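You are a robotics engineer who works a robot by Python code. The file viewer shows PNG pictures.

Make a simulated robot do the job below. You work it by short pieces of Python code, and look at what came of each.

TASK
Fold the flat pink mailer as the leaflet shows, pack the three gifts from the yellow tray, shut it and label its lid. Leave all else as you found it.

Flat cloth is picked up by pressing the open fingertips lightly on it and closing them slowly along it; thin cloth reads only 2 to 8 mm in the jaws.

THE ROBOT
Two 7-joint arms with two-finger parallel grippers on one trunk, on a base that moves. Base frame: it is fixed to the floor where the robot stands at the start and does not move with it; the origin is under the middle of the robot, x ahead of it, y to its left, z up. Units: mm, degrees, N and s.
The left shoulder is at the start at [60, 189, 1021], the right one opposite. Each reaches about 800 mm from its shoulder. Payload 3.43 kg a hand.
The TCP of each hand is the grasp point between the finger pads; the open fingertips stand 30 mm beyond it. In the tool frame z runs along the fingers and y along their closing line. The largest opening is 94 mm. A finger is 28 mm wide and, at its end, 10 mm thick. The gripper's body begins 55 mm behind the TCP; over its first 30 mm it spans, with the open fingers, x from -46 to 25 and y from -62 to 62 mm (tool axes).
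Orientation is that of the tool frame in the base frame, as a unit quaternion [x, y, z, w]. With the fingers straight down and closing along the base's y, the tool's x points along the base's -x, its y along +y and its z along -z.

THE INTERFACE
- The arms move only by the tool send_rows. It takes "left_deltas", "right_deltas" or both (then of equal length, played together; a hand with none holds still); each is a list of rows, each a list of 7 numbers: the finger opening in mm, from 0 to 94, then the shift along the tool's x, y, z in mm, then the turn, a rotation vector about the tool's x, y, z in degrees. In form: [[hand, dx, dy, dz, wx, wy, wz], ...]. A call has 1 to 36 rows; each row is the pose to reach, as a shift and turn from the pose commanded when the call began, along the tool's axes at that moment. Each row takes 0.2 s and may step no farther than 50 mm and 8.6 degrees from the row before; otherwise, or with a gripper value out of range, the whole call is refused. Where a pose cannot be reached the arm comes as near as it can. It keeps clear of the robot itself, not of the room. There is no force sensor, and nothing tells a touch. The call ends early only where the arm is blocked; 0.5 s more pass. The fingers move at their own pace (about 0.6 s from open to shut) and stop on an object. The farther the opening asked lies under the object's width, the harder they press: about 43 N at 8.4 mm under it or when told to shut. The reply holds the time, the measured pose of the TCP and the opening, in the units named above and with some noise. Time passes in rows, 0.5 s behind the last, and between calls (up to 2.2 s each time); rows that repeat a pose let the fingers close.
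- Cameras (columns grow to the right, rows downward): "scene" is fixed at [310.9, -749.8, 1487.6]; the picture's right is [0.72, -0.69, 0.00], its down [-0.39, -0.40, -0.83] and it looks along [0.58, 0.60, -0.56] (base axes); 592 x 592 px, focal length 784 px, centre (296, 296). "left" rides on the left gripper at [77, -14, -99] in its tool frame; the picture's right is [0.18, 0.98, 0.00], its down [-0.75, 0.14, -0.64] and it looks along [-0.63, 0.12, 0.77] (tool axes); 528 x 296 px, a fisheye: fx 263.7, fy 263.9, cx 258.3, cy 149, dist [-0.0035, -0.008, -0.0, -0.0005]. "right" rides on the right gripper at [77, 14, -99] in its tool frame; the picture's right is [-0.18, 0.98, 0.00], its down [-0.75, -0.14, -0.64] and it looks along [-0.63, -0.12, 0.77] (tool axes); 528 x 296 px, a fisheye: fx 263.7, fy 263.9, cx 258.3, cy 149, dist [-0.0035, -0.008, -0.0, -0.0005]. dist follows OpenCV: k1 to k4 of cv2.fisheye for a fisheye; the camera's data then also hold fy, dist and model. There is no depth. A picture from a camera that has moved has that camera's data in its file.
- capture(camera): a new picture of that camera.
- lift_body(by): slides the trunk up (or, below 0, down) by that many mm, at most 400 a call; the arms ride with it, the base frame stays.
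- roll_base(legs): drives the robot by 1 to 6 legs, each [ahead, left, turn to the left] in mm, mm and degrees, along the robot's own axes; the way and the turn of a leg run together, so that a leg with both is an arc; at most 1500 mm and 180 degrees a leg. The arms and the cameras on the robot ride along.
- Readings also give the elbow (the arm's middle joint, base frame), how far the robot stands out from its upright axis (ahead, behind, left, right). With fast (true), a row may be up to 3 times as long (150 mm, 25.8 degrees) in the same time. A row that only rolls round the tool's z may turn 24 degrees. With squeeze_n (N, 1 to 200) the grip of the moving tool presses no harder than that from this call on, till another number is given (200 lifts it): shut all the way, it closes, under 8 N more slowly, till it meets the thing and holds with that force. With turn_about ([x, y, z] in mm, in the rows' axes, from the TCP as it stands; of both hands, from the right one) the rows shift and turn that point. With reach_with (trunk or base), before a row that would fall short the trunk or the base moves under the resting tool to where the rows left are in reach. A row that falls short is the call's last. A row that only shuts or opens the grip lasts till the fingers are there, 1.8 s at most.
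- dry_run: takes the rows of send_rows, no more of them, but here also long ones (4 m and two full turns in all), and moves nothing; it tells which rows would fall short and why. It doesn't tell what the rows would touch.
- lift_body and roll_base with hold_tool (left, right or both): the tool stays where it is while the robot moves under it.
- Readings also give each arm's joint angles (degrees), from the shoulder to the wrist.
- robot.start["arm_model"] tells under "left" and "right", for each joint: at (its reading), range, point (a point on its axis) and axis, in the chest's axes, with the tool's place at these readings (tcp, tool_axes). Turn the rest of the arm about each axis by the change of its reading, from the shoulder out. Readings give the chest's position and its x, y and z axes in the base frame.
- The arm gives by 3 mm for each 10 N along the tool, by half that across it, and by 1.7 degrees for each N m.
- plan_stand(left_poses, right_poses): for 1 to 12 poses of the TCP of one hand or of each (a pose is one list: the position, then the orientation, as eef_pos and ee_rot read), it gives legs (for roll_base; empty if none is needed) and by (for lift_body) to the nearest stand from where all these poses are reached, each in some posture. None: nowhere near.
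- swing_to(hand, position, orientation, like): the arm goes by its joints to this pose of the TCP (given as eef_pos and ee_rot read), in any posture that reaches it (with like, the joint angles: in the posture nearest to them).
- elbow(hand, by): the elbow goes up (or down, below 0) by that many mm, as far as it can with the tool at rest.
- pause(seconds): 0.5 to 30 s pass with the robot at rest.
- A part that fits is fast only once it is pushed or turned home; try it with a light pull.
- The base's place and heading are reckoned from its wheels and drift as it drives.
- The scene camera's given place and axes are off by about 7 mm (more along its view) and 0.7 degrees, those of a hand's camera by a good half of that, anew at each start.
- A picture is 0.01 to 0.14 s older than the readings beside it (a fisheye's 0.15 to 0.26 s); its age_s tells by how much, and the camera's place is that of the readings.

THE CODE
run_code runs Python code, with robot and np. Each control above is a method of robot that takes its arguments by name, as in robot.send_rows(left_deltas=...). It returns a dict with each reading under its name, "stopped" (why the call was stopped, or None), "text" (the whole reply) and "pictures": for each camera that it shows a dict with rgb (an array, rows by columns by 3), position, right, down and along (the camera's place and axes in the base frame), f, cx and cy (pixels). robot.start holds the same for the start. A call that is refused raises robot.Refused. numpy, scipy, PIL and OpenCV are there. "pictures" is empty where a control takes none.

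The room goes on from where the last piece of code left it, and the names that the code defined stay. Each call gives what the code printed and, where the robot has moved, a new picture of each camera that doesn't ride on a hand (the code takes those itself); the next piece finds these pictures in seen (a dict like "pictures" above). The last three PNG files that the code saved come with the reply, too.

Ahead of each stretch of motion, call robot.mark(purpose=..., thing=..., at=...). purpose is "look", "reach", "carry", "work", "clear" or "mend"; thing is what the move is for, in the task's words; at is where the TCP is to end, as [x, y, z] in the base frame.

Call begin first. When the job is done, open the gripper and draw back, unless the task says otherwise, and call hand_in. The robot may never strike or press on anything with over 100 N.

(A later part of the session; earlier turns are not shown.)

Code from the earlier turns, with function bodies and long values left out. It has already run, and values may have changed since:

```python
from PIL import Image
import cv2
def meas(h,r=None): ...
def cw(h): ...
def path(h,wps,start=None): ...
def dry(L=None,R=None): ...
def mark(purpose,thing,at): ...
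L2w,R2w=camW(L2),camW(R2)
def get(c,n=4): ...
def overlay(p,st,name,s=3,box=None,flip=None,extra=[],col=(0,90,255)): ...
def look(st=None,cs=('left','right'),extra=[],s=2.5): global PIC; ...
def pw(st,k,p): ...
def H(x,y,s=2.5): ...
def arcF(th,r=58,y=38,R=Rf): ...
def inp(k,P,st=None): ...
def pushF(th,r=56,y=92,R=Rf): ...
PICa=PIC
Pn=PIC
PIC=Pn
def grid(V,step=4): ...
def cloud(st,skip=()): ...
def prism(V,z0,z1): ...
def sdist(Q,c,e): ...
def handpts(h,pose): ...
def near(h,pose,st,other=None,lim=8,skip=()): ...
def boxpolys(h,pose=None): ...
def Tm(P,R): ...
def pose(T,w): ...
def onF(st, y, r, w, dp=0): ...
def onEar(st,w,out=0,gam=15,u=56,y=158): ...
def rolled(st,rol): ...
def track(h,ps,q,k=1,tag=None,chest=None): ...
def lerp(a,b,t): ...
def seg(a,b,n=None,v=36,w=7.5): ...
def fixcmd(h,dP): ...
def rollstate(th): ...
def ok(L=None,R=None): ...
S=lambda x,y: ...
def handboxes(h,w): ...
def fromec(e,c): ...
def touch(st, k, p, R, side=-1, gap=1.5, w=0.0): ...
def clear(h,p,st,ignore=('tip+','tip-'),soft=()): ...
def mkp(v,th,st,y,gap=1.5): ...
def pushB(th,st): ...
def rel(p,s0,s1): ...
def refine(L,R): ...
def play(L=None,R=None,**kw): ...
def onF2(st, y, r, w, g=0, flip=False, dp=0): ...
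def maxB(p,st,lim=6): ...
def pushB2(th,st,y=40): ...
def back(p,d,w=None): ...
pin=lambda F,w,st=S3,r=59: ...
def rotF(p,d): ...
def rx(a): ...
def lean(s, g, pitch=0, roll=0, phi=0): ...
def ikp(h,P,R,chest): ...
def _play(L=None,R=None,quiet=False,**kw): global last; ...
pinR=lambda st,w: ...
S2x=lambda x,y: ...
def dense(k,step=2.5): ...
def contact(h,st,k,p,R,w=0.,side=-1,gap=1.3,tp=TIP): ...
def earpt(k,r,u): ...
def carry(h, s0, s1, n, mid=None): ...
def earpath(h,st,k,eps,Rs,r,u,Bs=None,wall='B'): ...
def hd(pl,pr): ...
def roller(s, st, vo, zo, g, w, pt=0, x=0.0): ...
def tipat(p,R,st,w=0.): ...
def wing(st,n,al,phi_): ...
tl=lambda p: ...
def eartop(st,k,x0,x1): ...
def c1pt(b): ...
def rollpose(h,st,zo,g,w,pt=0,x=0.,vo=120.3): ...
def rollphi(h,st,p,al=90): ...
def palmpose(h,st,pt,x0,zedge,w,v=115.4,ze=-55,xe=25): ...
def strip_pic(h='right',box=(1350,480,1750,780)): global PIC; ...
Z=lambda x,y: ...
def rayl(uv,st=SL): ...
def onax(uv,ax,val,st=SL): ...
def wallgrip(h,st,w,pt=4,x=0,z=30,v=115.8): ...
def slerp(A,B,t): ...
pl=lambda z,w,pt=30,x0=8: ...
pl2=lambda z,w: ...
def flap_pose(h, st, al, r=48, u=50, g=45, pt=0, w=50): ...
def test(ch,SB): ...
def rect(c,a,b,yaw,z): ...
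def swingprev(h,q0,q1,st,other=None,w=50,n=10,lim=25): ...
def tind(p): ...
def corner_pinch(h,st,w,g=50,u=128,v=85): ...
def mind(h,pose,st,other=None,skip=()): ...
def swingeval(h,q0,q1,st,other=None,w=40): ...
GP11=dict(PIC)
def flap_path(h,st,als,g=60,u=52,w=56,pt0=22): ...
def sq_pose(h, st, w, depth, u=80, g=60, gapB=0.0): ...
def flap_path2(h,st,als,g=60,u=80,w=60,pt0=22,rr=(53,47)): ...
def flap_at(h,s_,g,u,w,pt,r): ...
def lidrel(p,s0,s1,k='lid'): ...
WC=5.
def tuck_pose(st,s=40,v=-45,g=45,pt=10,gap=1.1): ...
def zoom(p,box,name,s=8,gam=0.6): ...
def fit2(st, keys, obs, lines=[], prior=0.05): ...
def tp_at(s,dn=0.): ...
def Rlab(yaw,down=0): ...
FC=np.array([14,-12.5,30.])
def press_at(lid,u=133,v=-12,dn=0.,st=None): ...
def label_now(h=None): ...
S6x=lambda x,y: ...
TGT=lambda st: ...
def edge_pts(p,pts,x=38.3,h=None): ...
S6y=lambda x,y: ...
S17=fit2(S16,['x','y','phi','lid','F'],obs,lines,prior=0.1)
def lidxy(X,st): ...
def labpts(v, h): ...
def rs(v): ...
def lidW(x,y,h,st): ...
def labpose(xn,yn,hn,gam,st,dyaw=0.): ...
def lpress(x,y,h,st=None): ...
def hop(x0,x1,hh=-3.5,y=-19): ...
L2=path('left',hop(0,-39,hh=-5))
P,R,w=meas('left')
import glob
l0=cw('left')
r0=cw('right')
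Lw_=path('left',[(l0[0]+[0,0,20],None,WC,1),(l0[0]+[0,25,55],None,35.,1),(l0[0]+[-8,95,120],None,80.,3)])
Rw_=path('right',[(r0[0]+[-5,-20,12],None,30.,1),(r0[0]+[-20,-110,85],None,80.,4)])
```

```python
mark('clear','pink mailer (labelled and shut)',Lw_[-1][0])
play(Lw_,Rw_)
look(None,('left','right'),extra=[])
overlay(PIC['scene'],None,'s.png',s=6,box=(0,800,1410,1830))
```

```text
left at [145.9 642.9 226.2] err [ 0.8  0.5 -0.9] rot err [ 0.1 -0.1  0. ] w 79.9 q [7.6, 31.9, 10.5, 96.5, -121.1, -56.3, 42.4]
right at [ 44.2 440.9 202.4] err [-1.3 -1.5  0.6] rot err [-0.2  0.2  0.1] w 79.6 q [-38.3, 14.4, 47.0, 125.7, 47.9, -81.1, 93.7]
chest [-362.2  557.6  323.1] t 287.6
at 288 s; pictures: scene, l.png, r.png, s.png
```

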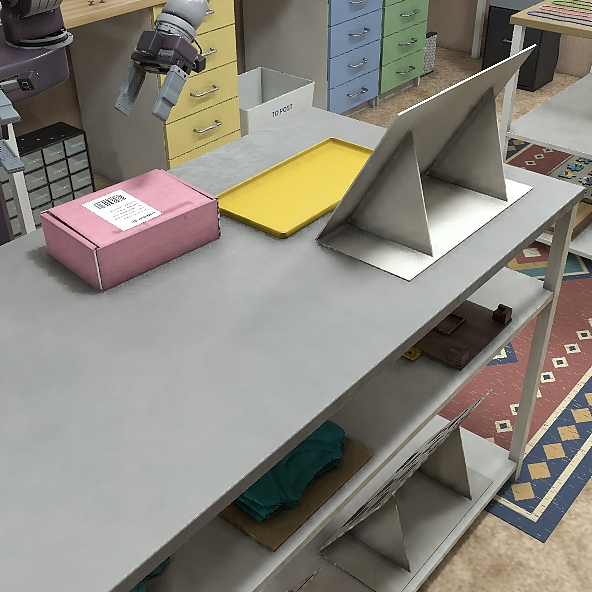

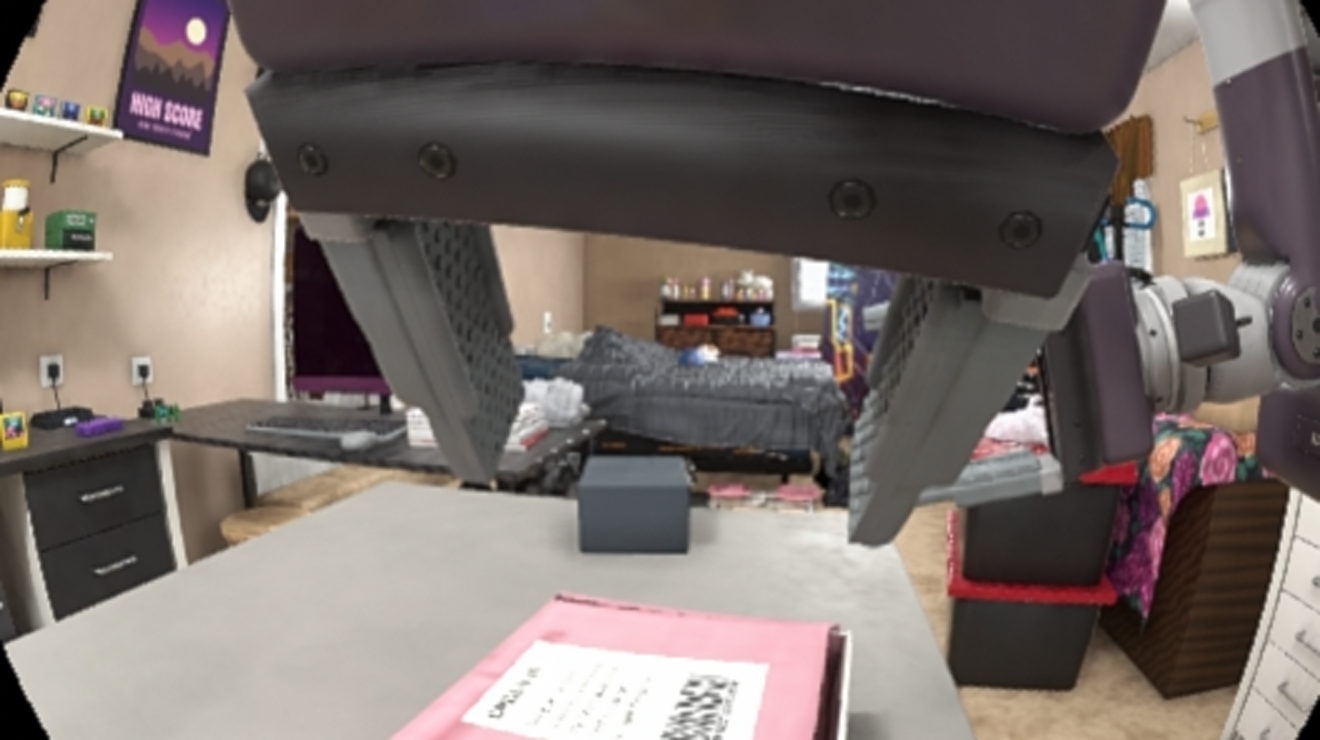

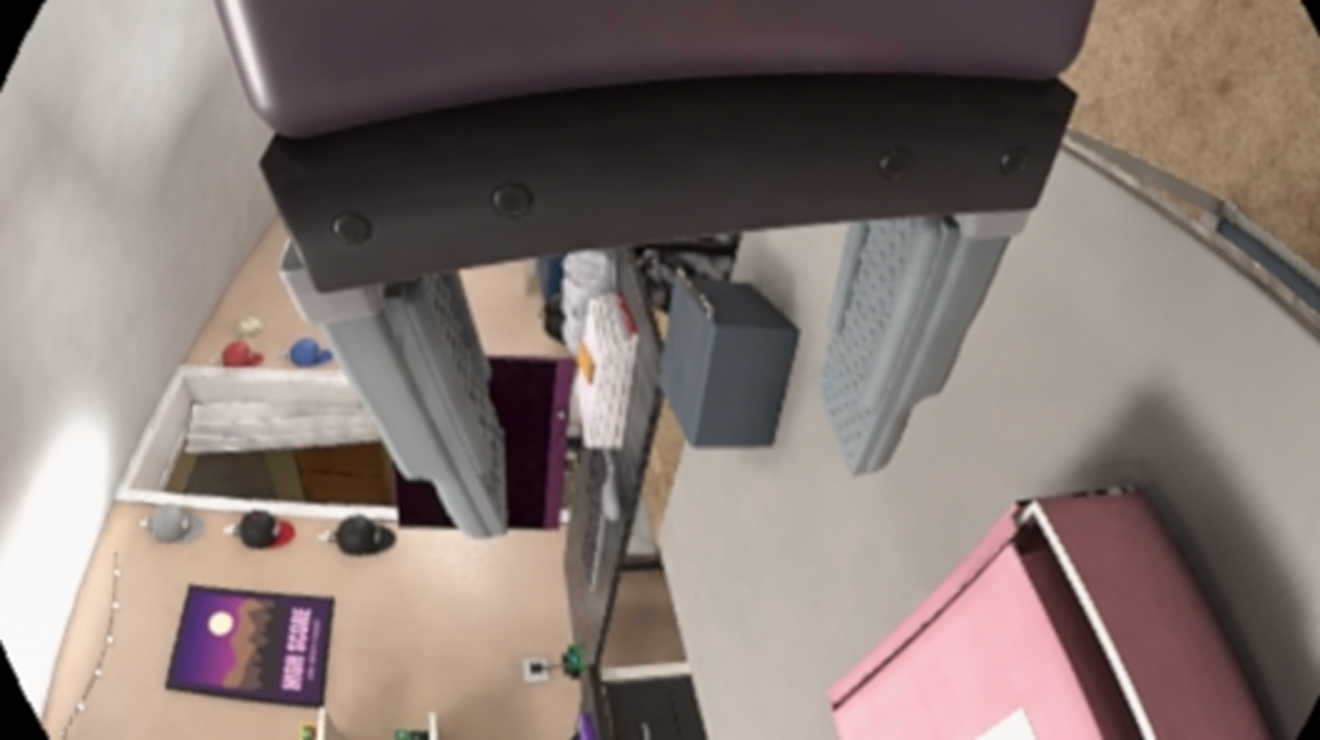

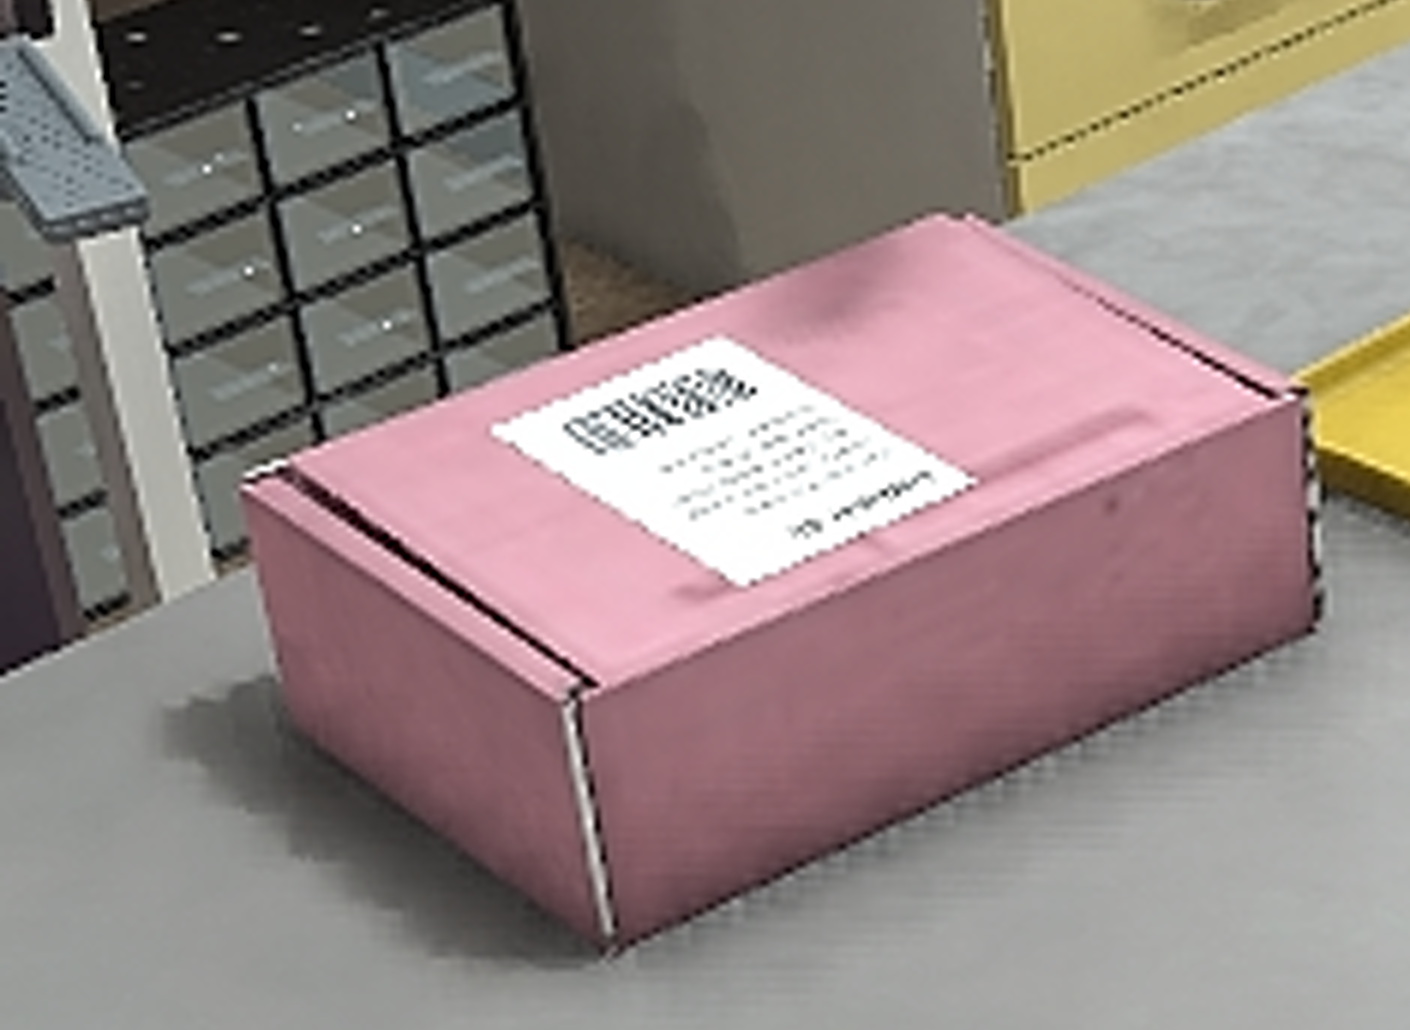

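```python
a_=robot.start['pictures']['scene']['rgb']; b_=get('scene')['rgb']
im=np.hstack([a_,np.asarray(b_).astype(np.uint8)])
Image.fromarray(cv2.resize(im,None,fx=1.5,fy=1.5,interpolation=cv2.INTER_CUBIC)).save('a.png')
pics={k:v for k,v in globals().items() if isinstance(v,dict) and 'rgb' in v}
for k,v in list(globals().items()):
    if isinstance(v,dict) and 'rgb' not in v:
        for kk,vv in v.items():
            if isinstance(vv,dict) and 'rgb' in vv: pics[f'{k}.{kk}']=vv
    if isinstance(v,(list,tuple)):
        for kk,vv in enumerate(v):
            if isinstance(vv,dict) and 'rgb' in vv: pics[f'{k}[{kk}]']=vv
ks=[k for k,v in pics.items() if np.asarray(v['rgb']).shape[:2]==(296,528)]
print(ks)
tiles=[]
for k in ks:
    t_=np.ascontiguousarray(np.asarray(pics[k]['rgb'])[::-1,::-1].astype(np.uint8)); t_=cv2.resize(t_,(264,148)); cv2.putText(t_,k,(4,14),0,0.5,(255,255,0),1); tiles.append(t_)
while len(tiles)%6: tiles.append(np.zeros((148,264,3),np.uint8))
Image.fromarray(np.vstack([np.hstack(tiles[i:i+6]) for i in range(0,len(tiles),6)])).save('b.png')
```

```text
Traceback (most recent call last):
  File "code223", line 7, in <module>
    for kk,vv in v.items():
                 ~~~~~~~^^
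RuntimeError: dictionary changed size during iteration
at 288 s; pictures: a.png
```

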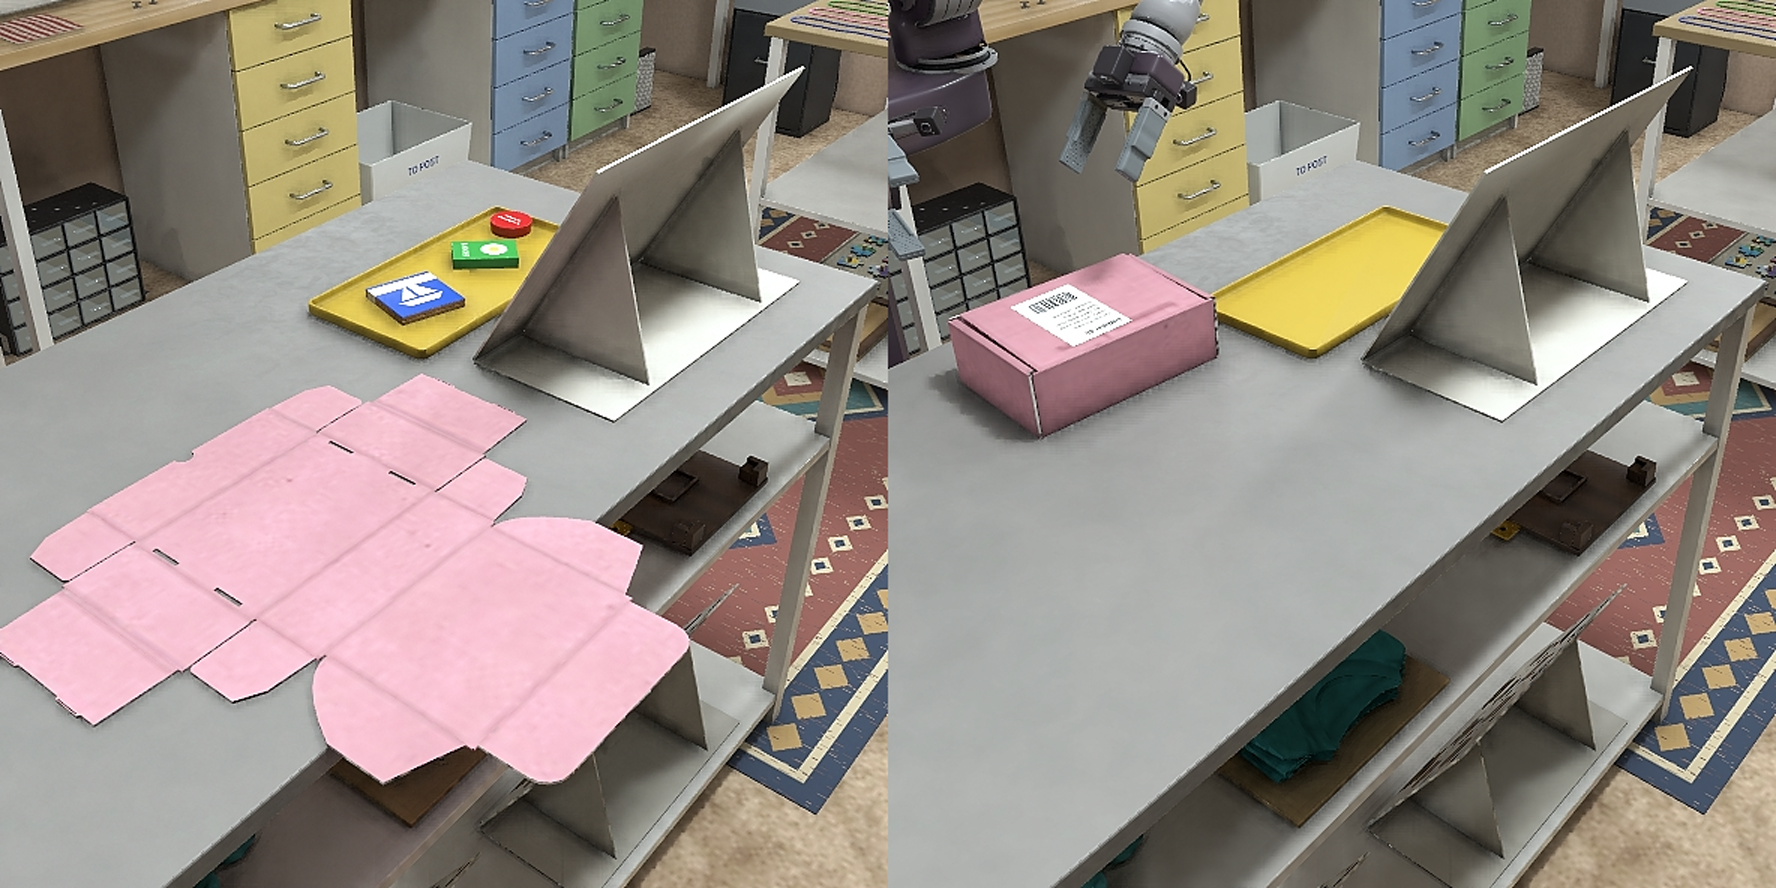

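```python
def _collect():
    pics={}
    for k,v in list(globals().items()):
        if k=='pics': continue
        if isinstance(v,dict) and 'rgb' in v: pics[k]=v
        elif isinstance(v,dict):
            for kk,vv in list(v.items()):
                if isinstance(vv,dict) and 'rgb' in vv: pics[f'{k}.{kk}']=vv
        elif isinstance(v,(list,tuple)):
            for kk,vv in enumerate(v):
                if isinstance(vv,dict) and 'rgb' in vv: pics[f'{k}[{kk}]']=vv
    return pics
pics=_collect()
ks=[k for k,v in pics.items() if np.asarray(v['rgb']).shape[:2]==(296,528)]
print(ks)
tiles=[]
for k in ks:
    t_=np.ascontiguousarray(np.asarray(pics[k]['rgb'])[::-1,::-1].astype(np.uint8)); t_=cv2.resize(t_,(264,148)); cv2.putText(t_,k,(4,14),0,0.5,(255,255,0),1); tiles.append(t_)
while len(tiles)%6: tiles.append(np.zeros((148,264,3),np.uint8))
Image.fromarray(np.vstack([np.hstack(tiles[i:i+6]) for i in range(0,len(tiles),6)])).save('b.png')
```

```text
['v.L0', 'v.L2w', 'v.R2w', 'v.G.left', 'v.G.right', 'v.PIC.left', 'v.PIC.right', 'v.PICa.left', 'v.PICa.right', 'v.Pn.left', 'v.Pn.right', 'v.GP1.left', 'v.GP1.right', 'v.GP2.left', 'v.GP2.right', 'v.GP3.left', 'v.GP3.right', 'v.GP4.left', 'v.GP4.right', 'v.GP5.left', 'v.GP5.right', 'v.GR1.left', 'v.GR1.right', 'v.GP6.left', 'v.GP6.right', 'v.GP7.left', 'v.GP7.right', 'v.GP8.left', 'v.GP8.right', 'v.GP9.left', 'v.GP9.right', 'v.GP10.left', 'v.GP10.right', 'v.GP11.left', 'v.GP11.right', 'v.GR2.left', 'v.GR2.right', 'v.GL1.left', 'v.GL1.right', 'v.GL2.left', 'v.GL2.right', 'v.GL3.left', 'v.GL3.right', 'v.GL4.right', 'v.GL5.left', 'v.GL5.right', 'v.GL6.left', 'v.GL6.right', 'v.pics.L0', 'L0', 'L2w', 'R2w', 'G.left', 'G.right', 'PIC.left', 'PIC.right', 'PICa.left', 'PICa.right', 'Pn.left', 'Pn.right', 'GP1.left', 'GP1.right',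 'GP2.left', 'GP2.right', 'GP3.left', 'GP3.right', 'GP4.left', 'GP4.right', 'GP5.left', 'GP5.right', 'GR1.left', 'GR1.right', 'GP6.left', 'GP6.right', 'GP7.left', 'GP7.right', 'GP8.left', 'GP8.right', 'GP9.left', 'GP9.right', 'GP10.left', 'GP10.right', 'GP11.left', 'GP11.right', 'GR2.left', 'GR2.right', 'GL1.left', 'GL1.right', 'GL2.left', 'GL2.right', 'GL3.left', 'GL3.right', 'GL4.right', 'GL5.left', 'GL5.right', 'GL6.left', 'GL6.right', 'vv']
at 288 s; pictures: none, as the robot has not moved
```

```python
ks=[k for k in ks if not k.startswith('v')]
tiles=[]
for k in ks:
    t_=np.ascontiguousarray(np.asarray(pics[k]['rgb'])[::-1,::-1].astype(np.uint8)); t_=cv2.resize(t_,(264,148)); cv2.putText(t_,k,(4,14),0,0.5,(255,255,0),1); tiles.append(t_)
while len(tiles)%6: tiles.append(np.zeros((148,264,3),np.uint8))
Image.fromarray(np.vstack([np.hstack(tiles[i:i+6]) for i in range(0,len(tiles),6)])).save('final_tiles.png')
t_=np.ascontiguousarray(np.asarray(L2w['rgb'])[::-1,::-1].astype(np.uint8))
Image.fromarray(cv2.resize(t_,None,fx=3,fy=3,interpolation=cv2.INTER_CUBIC)).save('final_l2.png')
```

```text
at 288 s; pictures: final_tiles.png, final_l2.png
```

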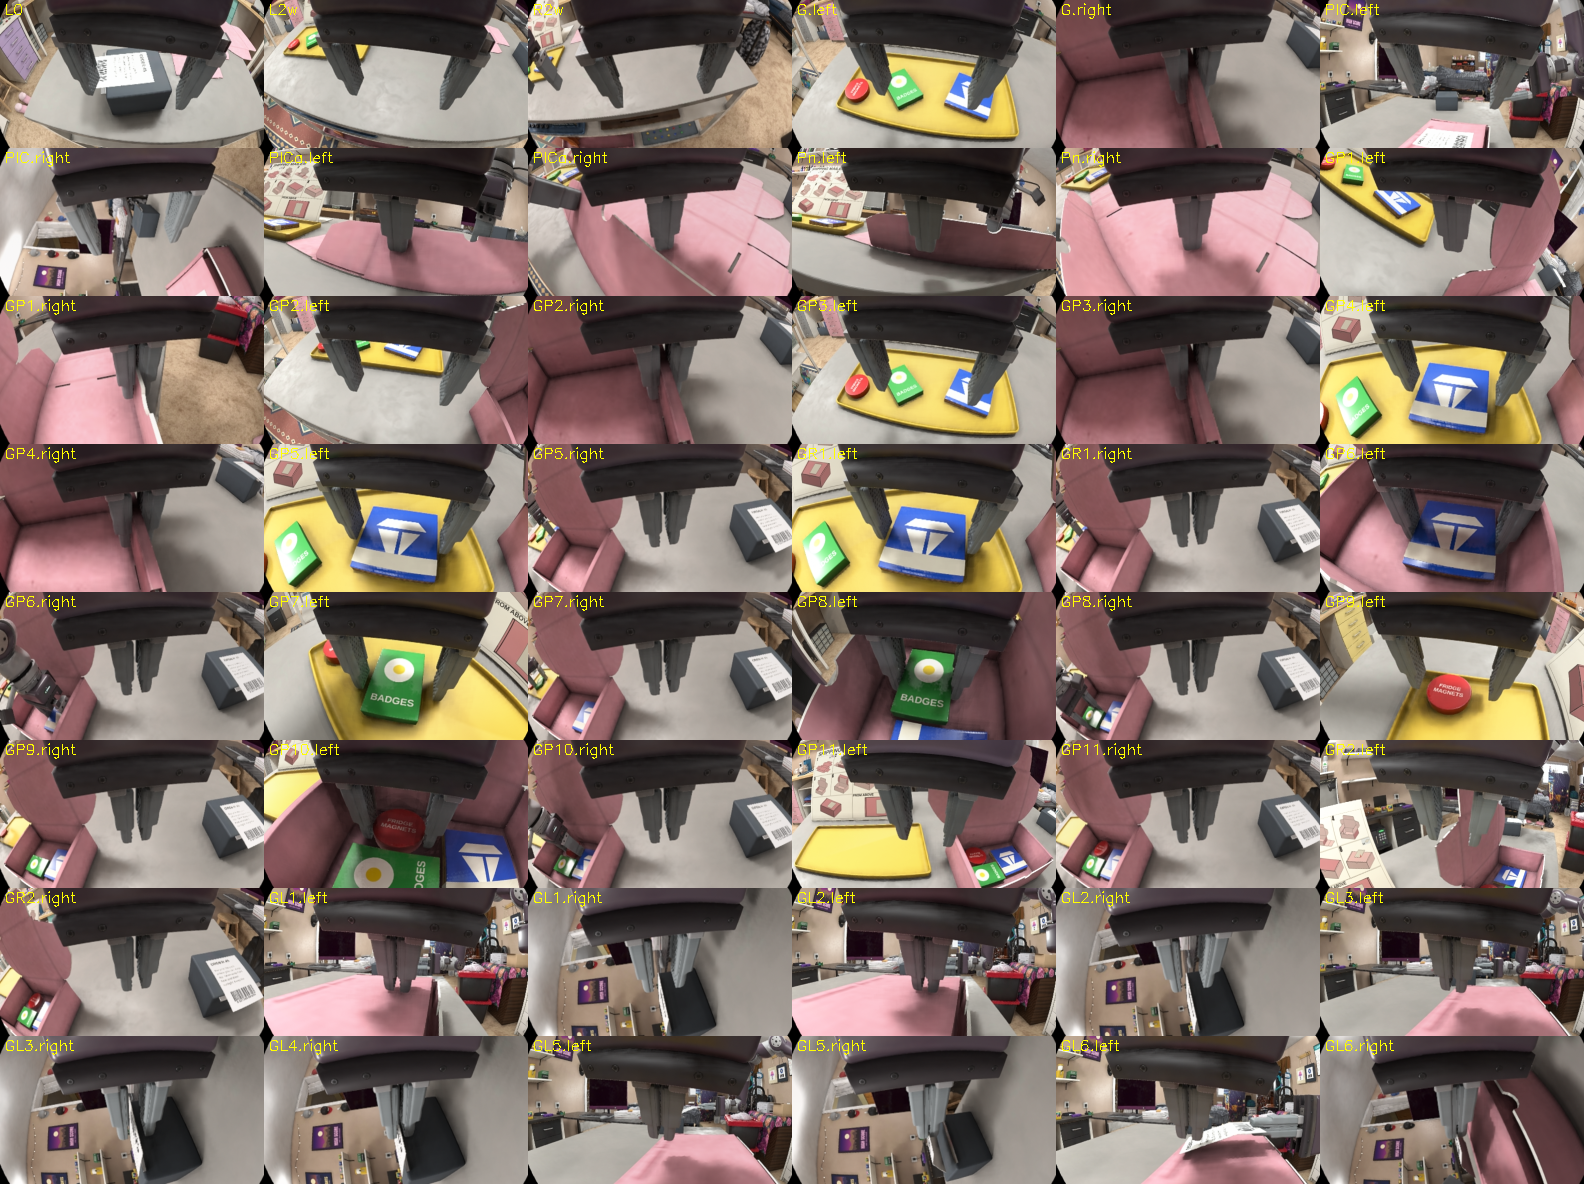

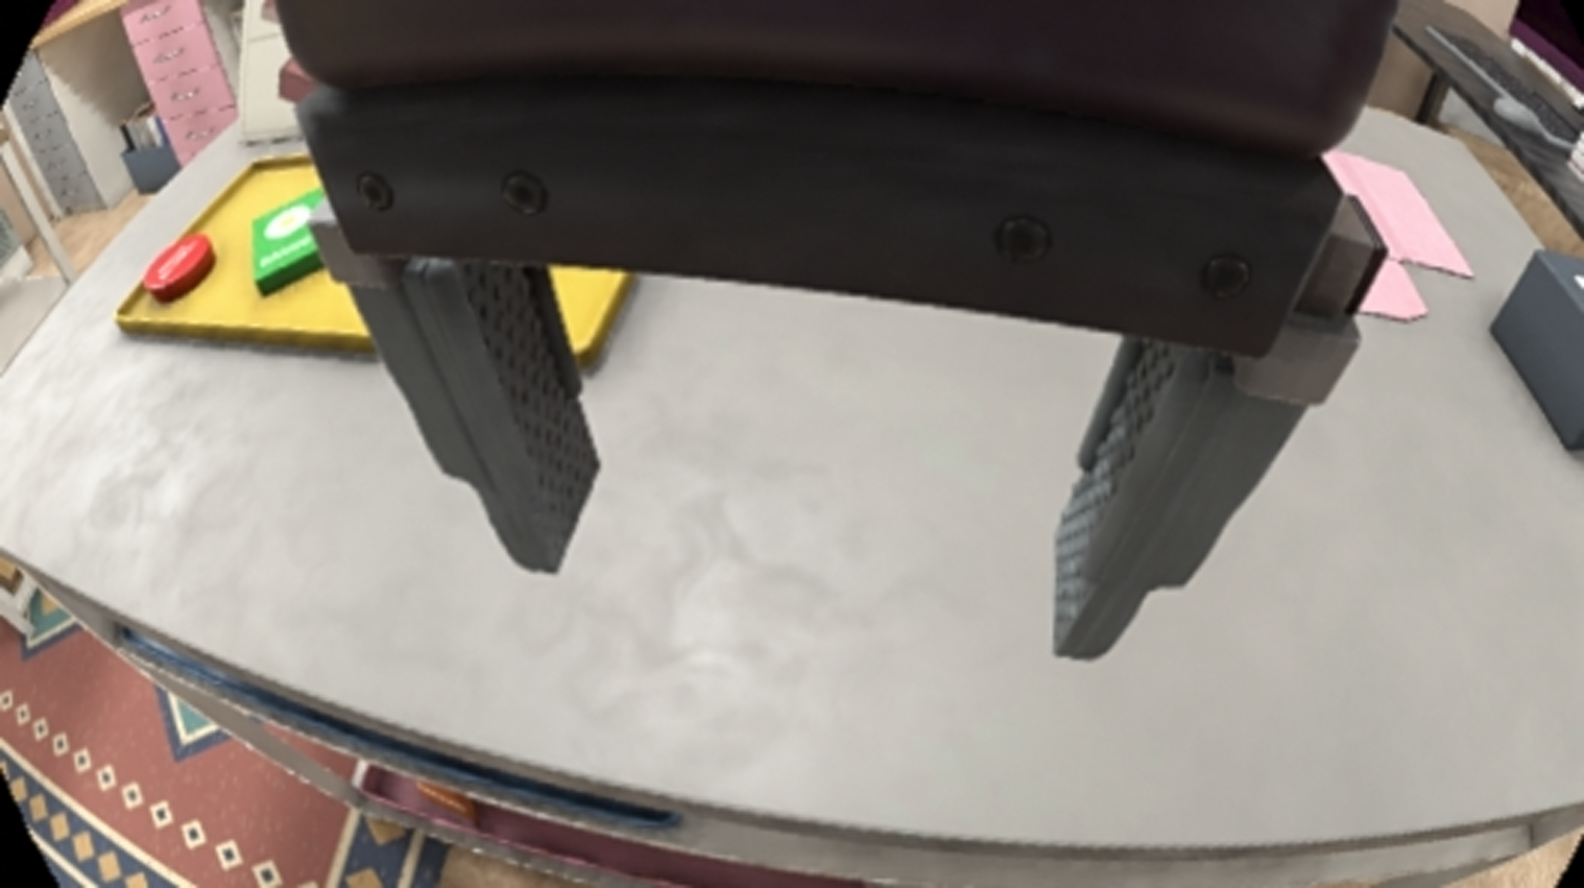

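```python
def crop(p,box,s):
    t_=np.ascontiguousarray(np.asarray(p['rgb'])[::-1,::-1].astype(np.uint8)); x0,y0,x1,y1=box
    return cv2.resize(t_[y0:y1,x0:x1],None,fx=s,fy=s,interpolation=cv2.INTER_CUBIC)
Image.fromarray(np.hstack([crop(Pn['left'],(0,0,160,160),5),crop(PICa['left'],(0,0,160,160),5)])).save('final_leaf.png')
Image.fromarray(crop(GP11['left'],(0,0,260,160),5)).save('final_leaf2.png')
p_=get('left',6); Image.fromarray(crop(p_,(140,220,380,296),6)).save('final_lab.png')
```

```text
at 288 s; pictures: final_leaf.png, final_leaf2.png, final_lab.png
```

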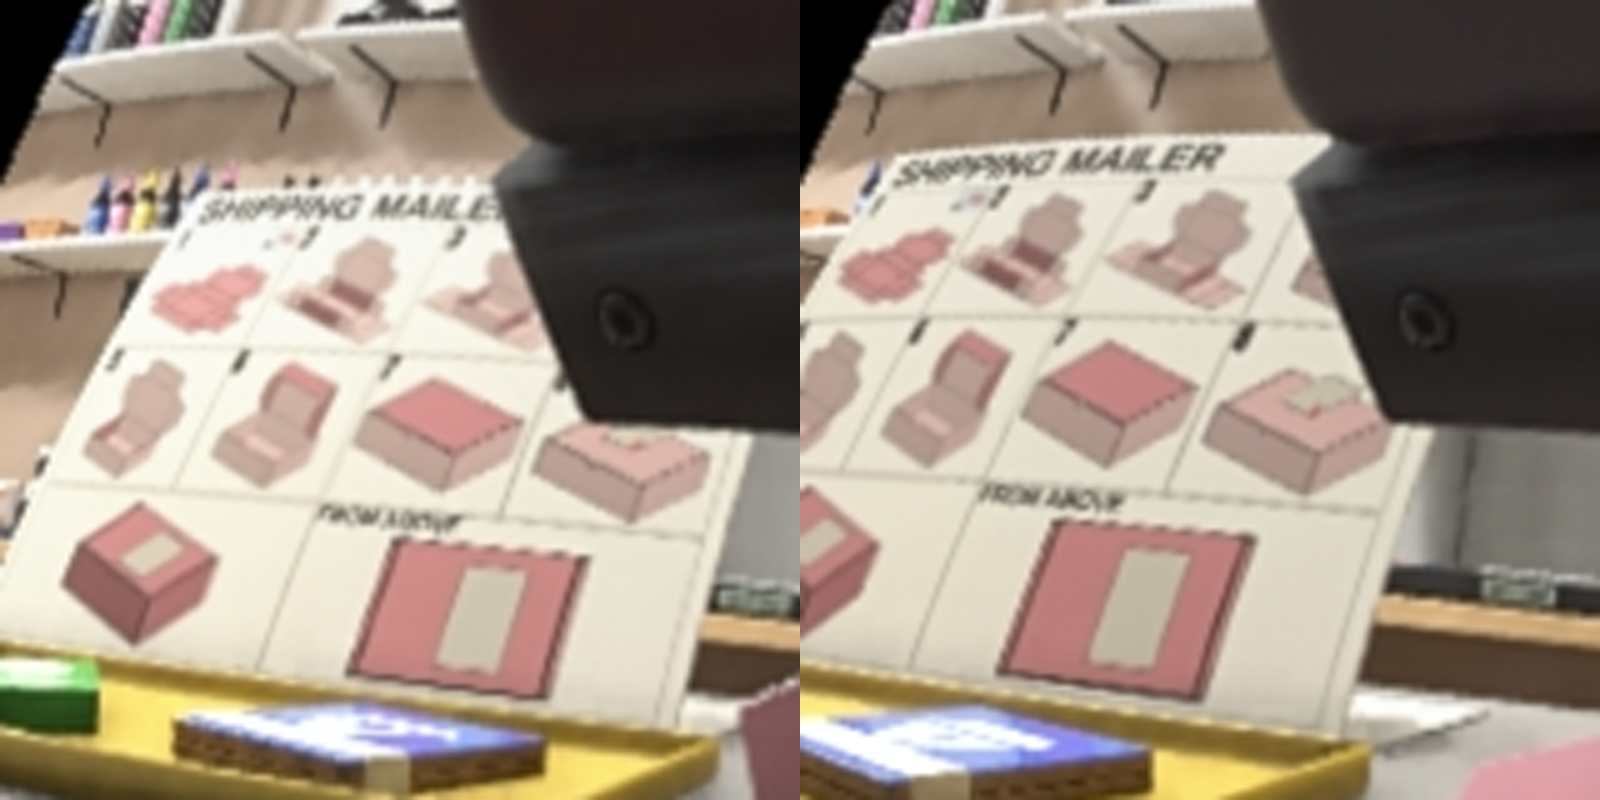

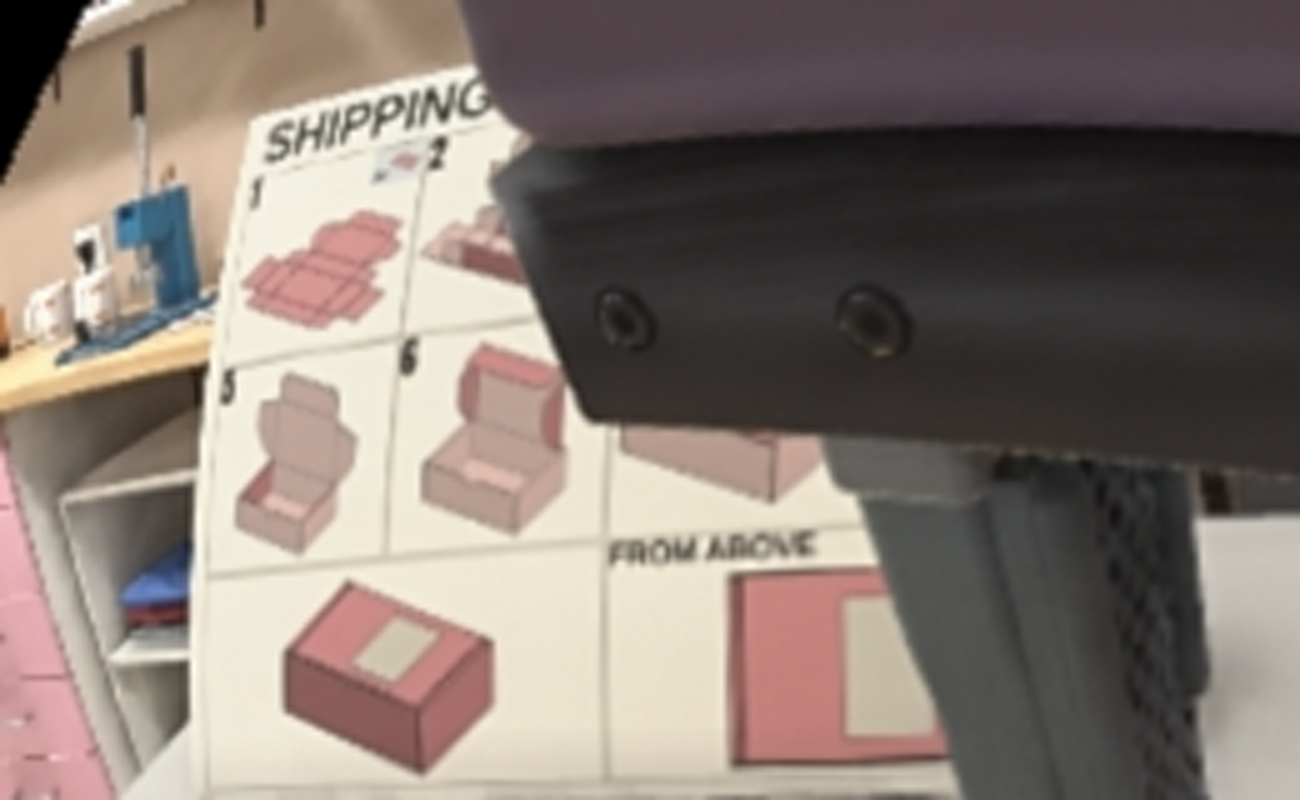

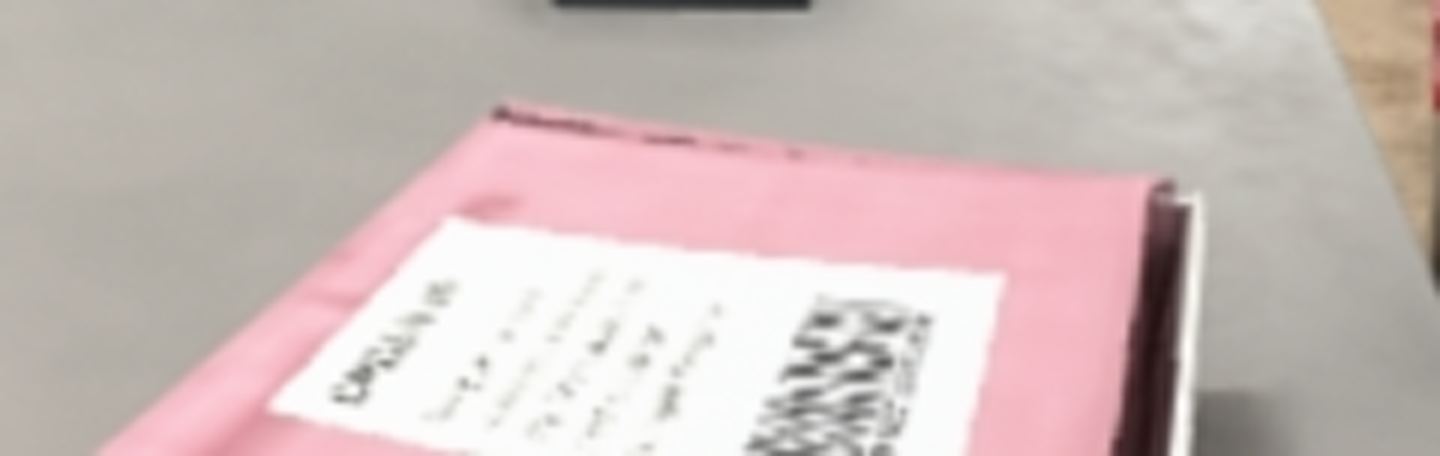

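Request:
hand_in()

```text
Handed in.
```

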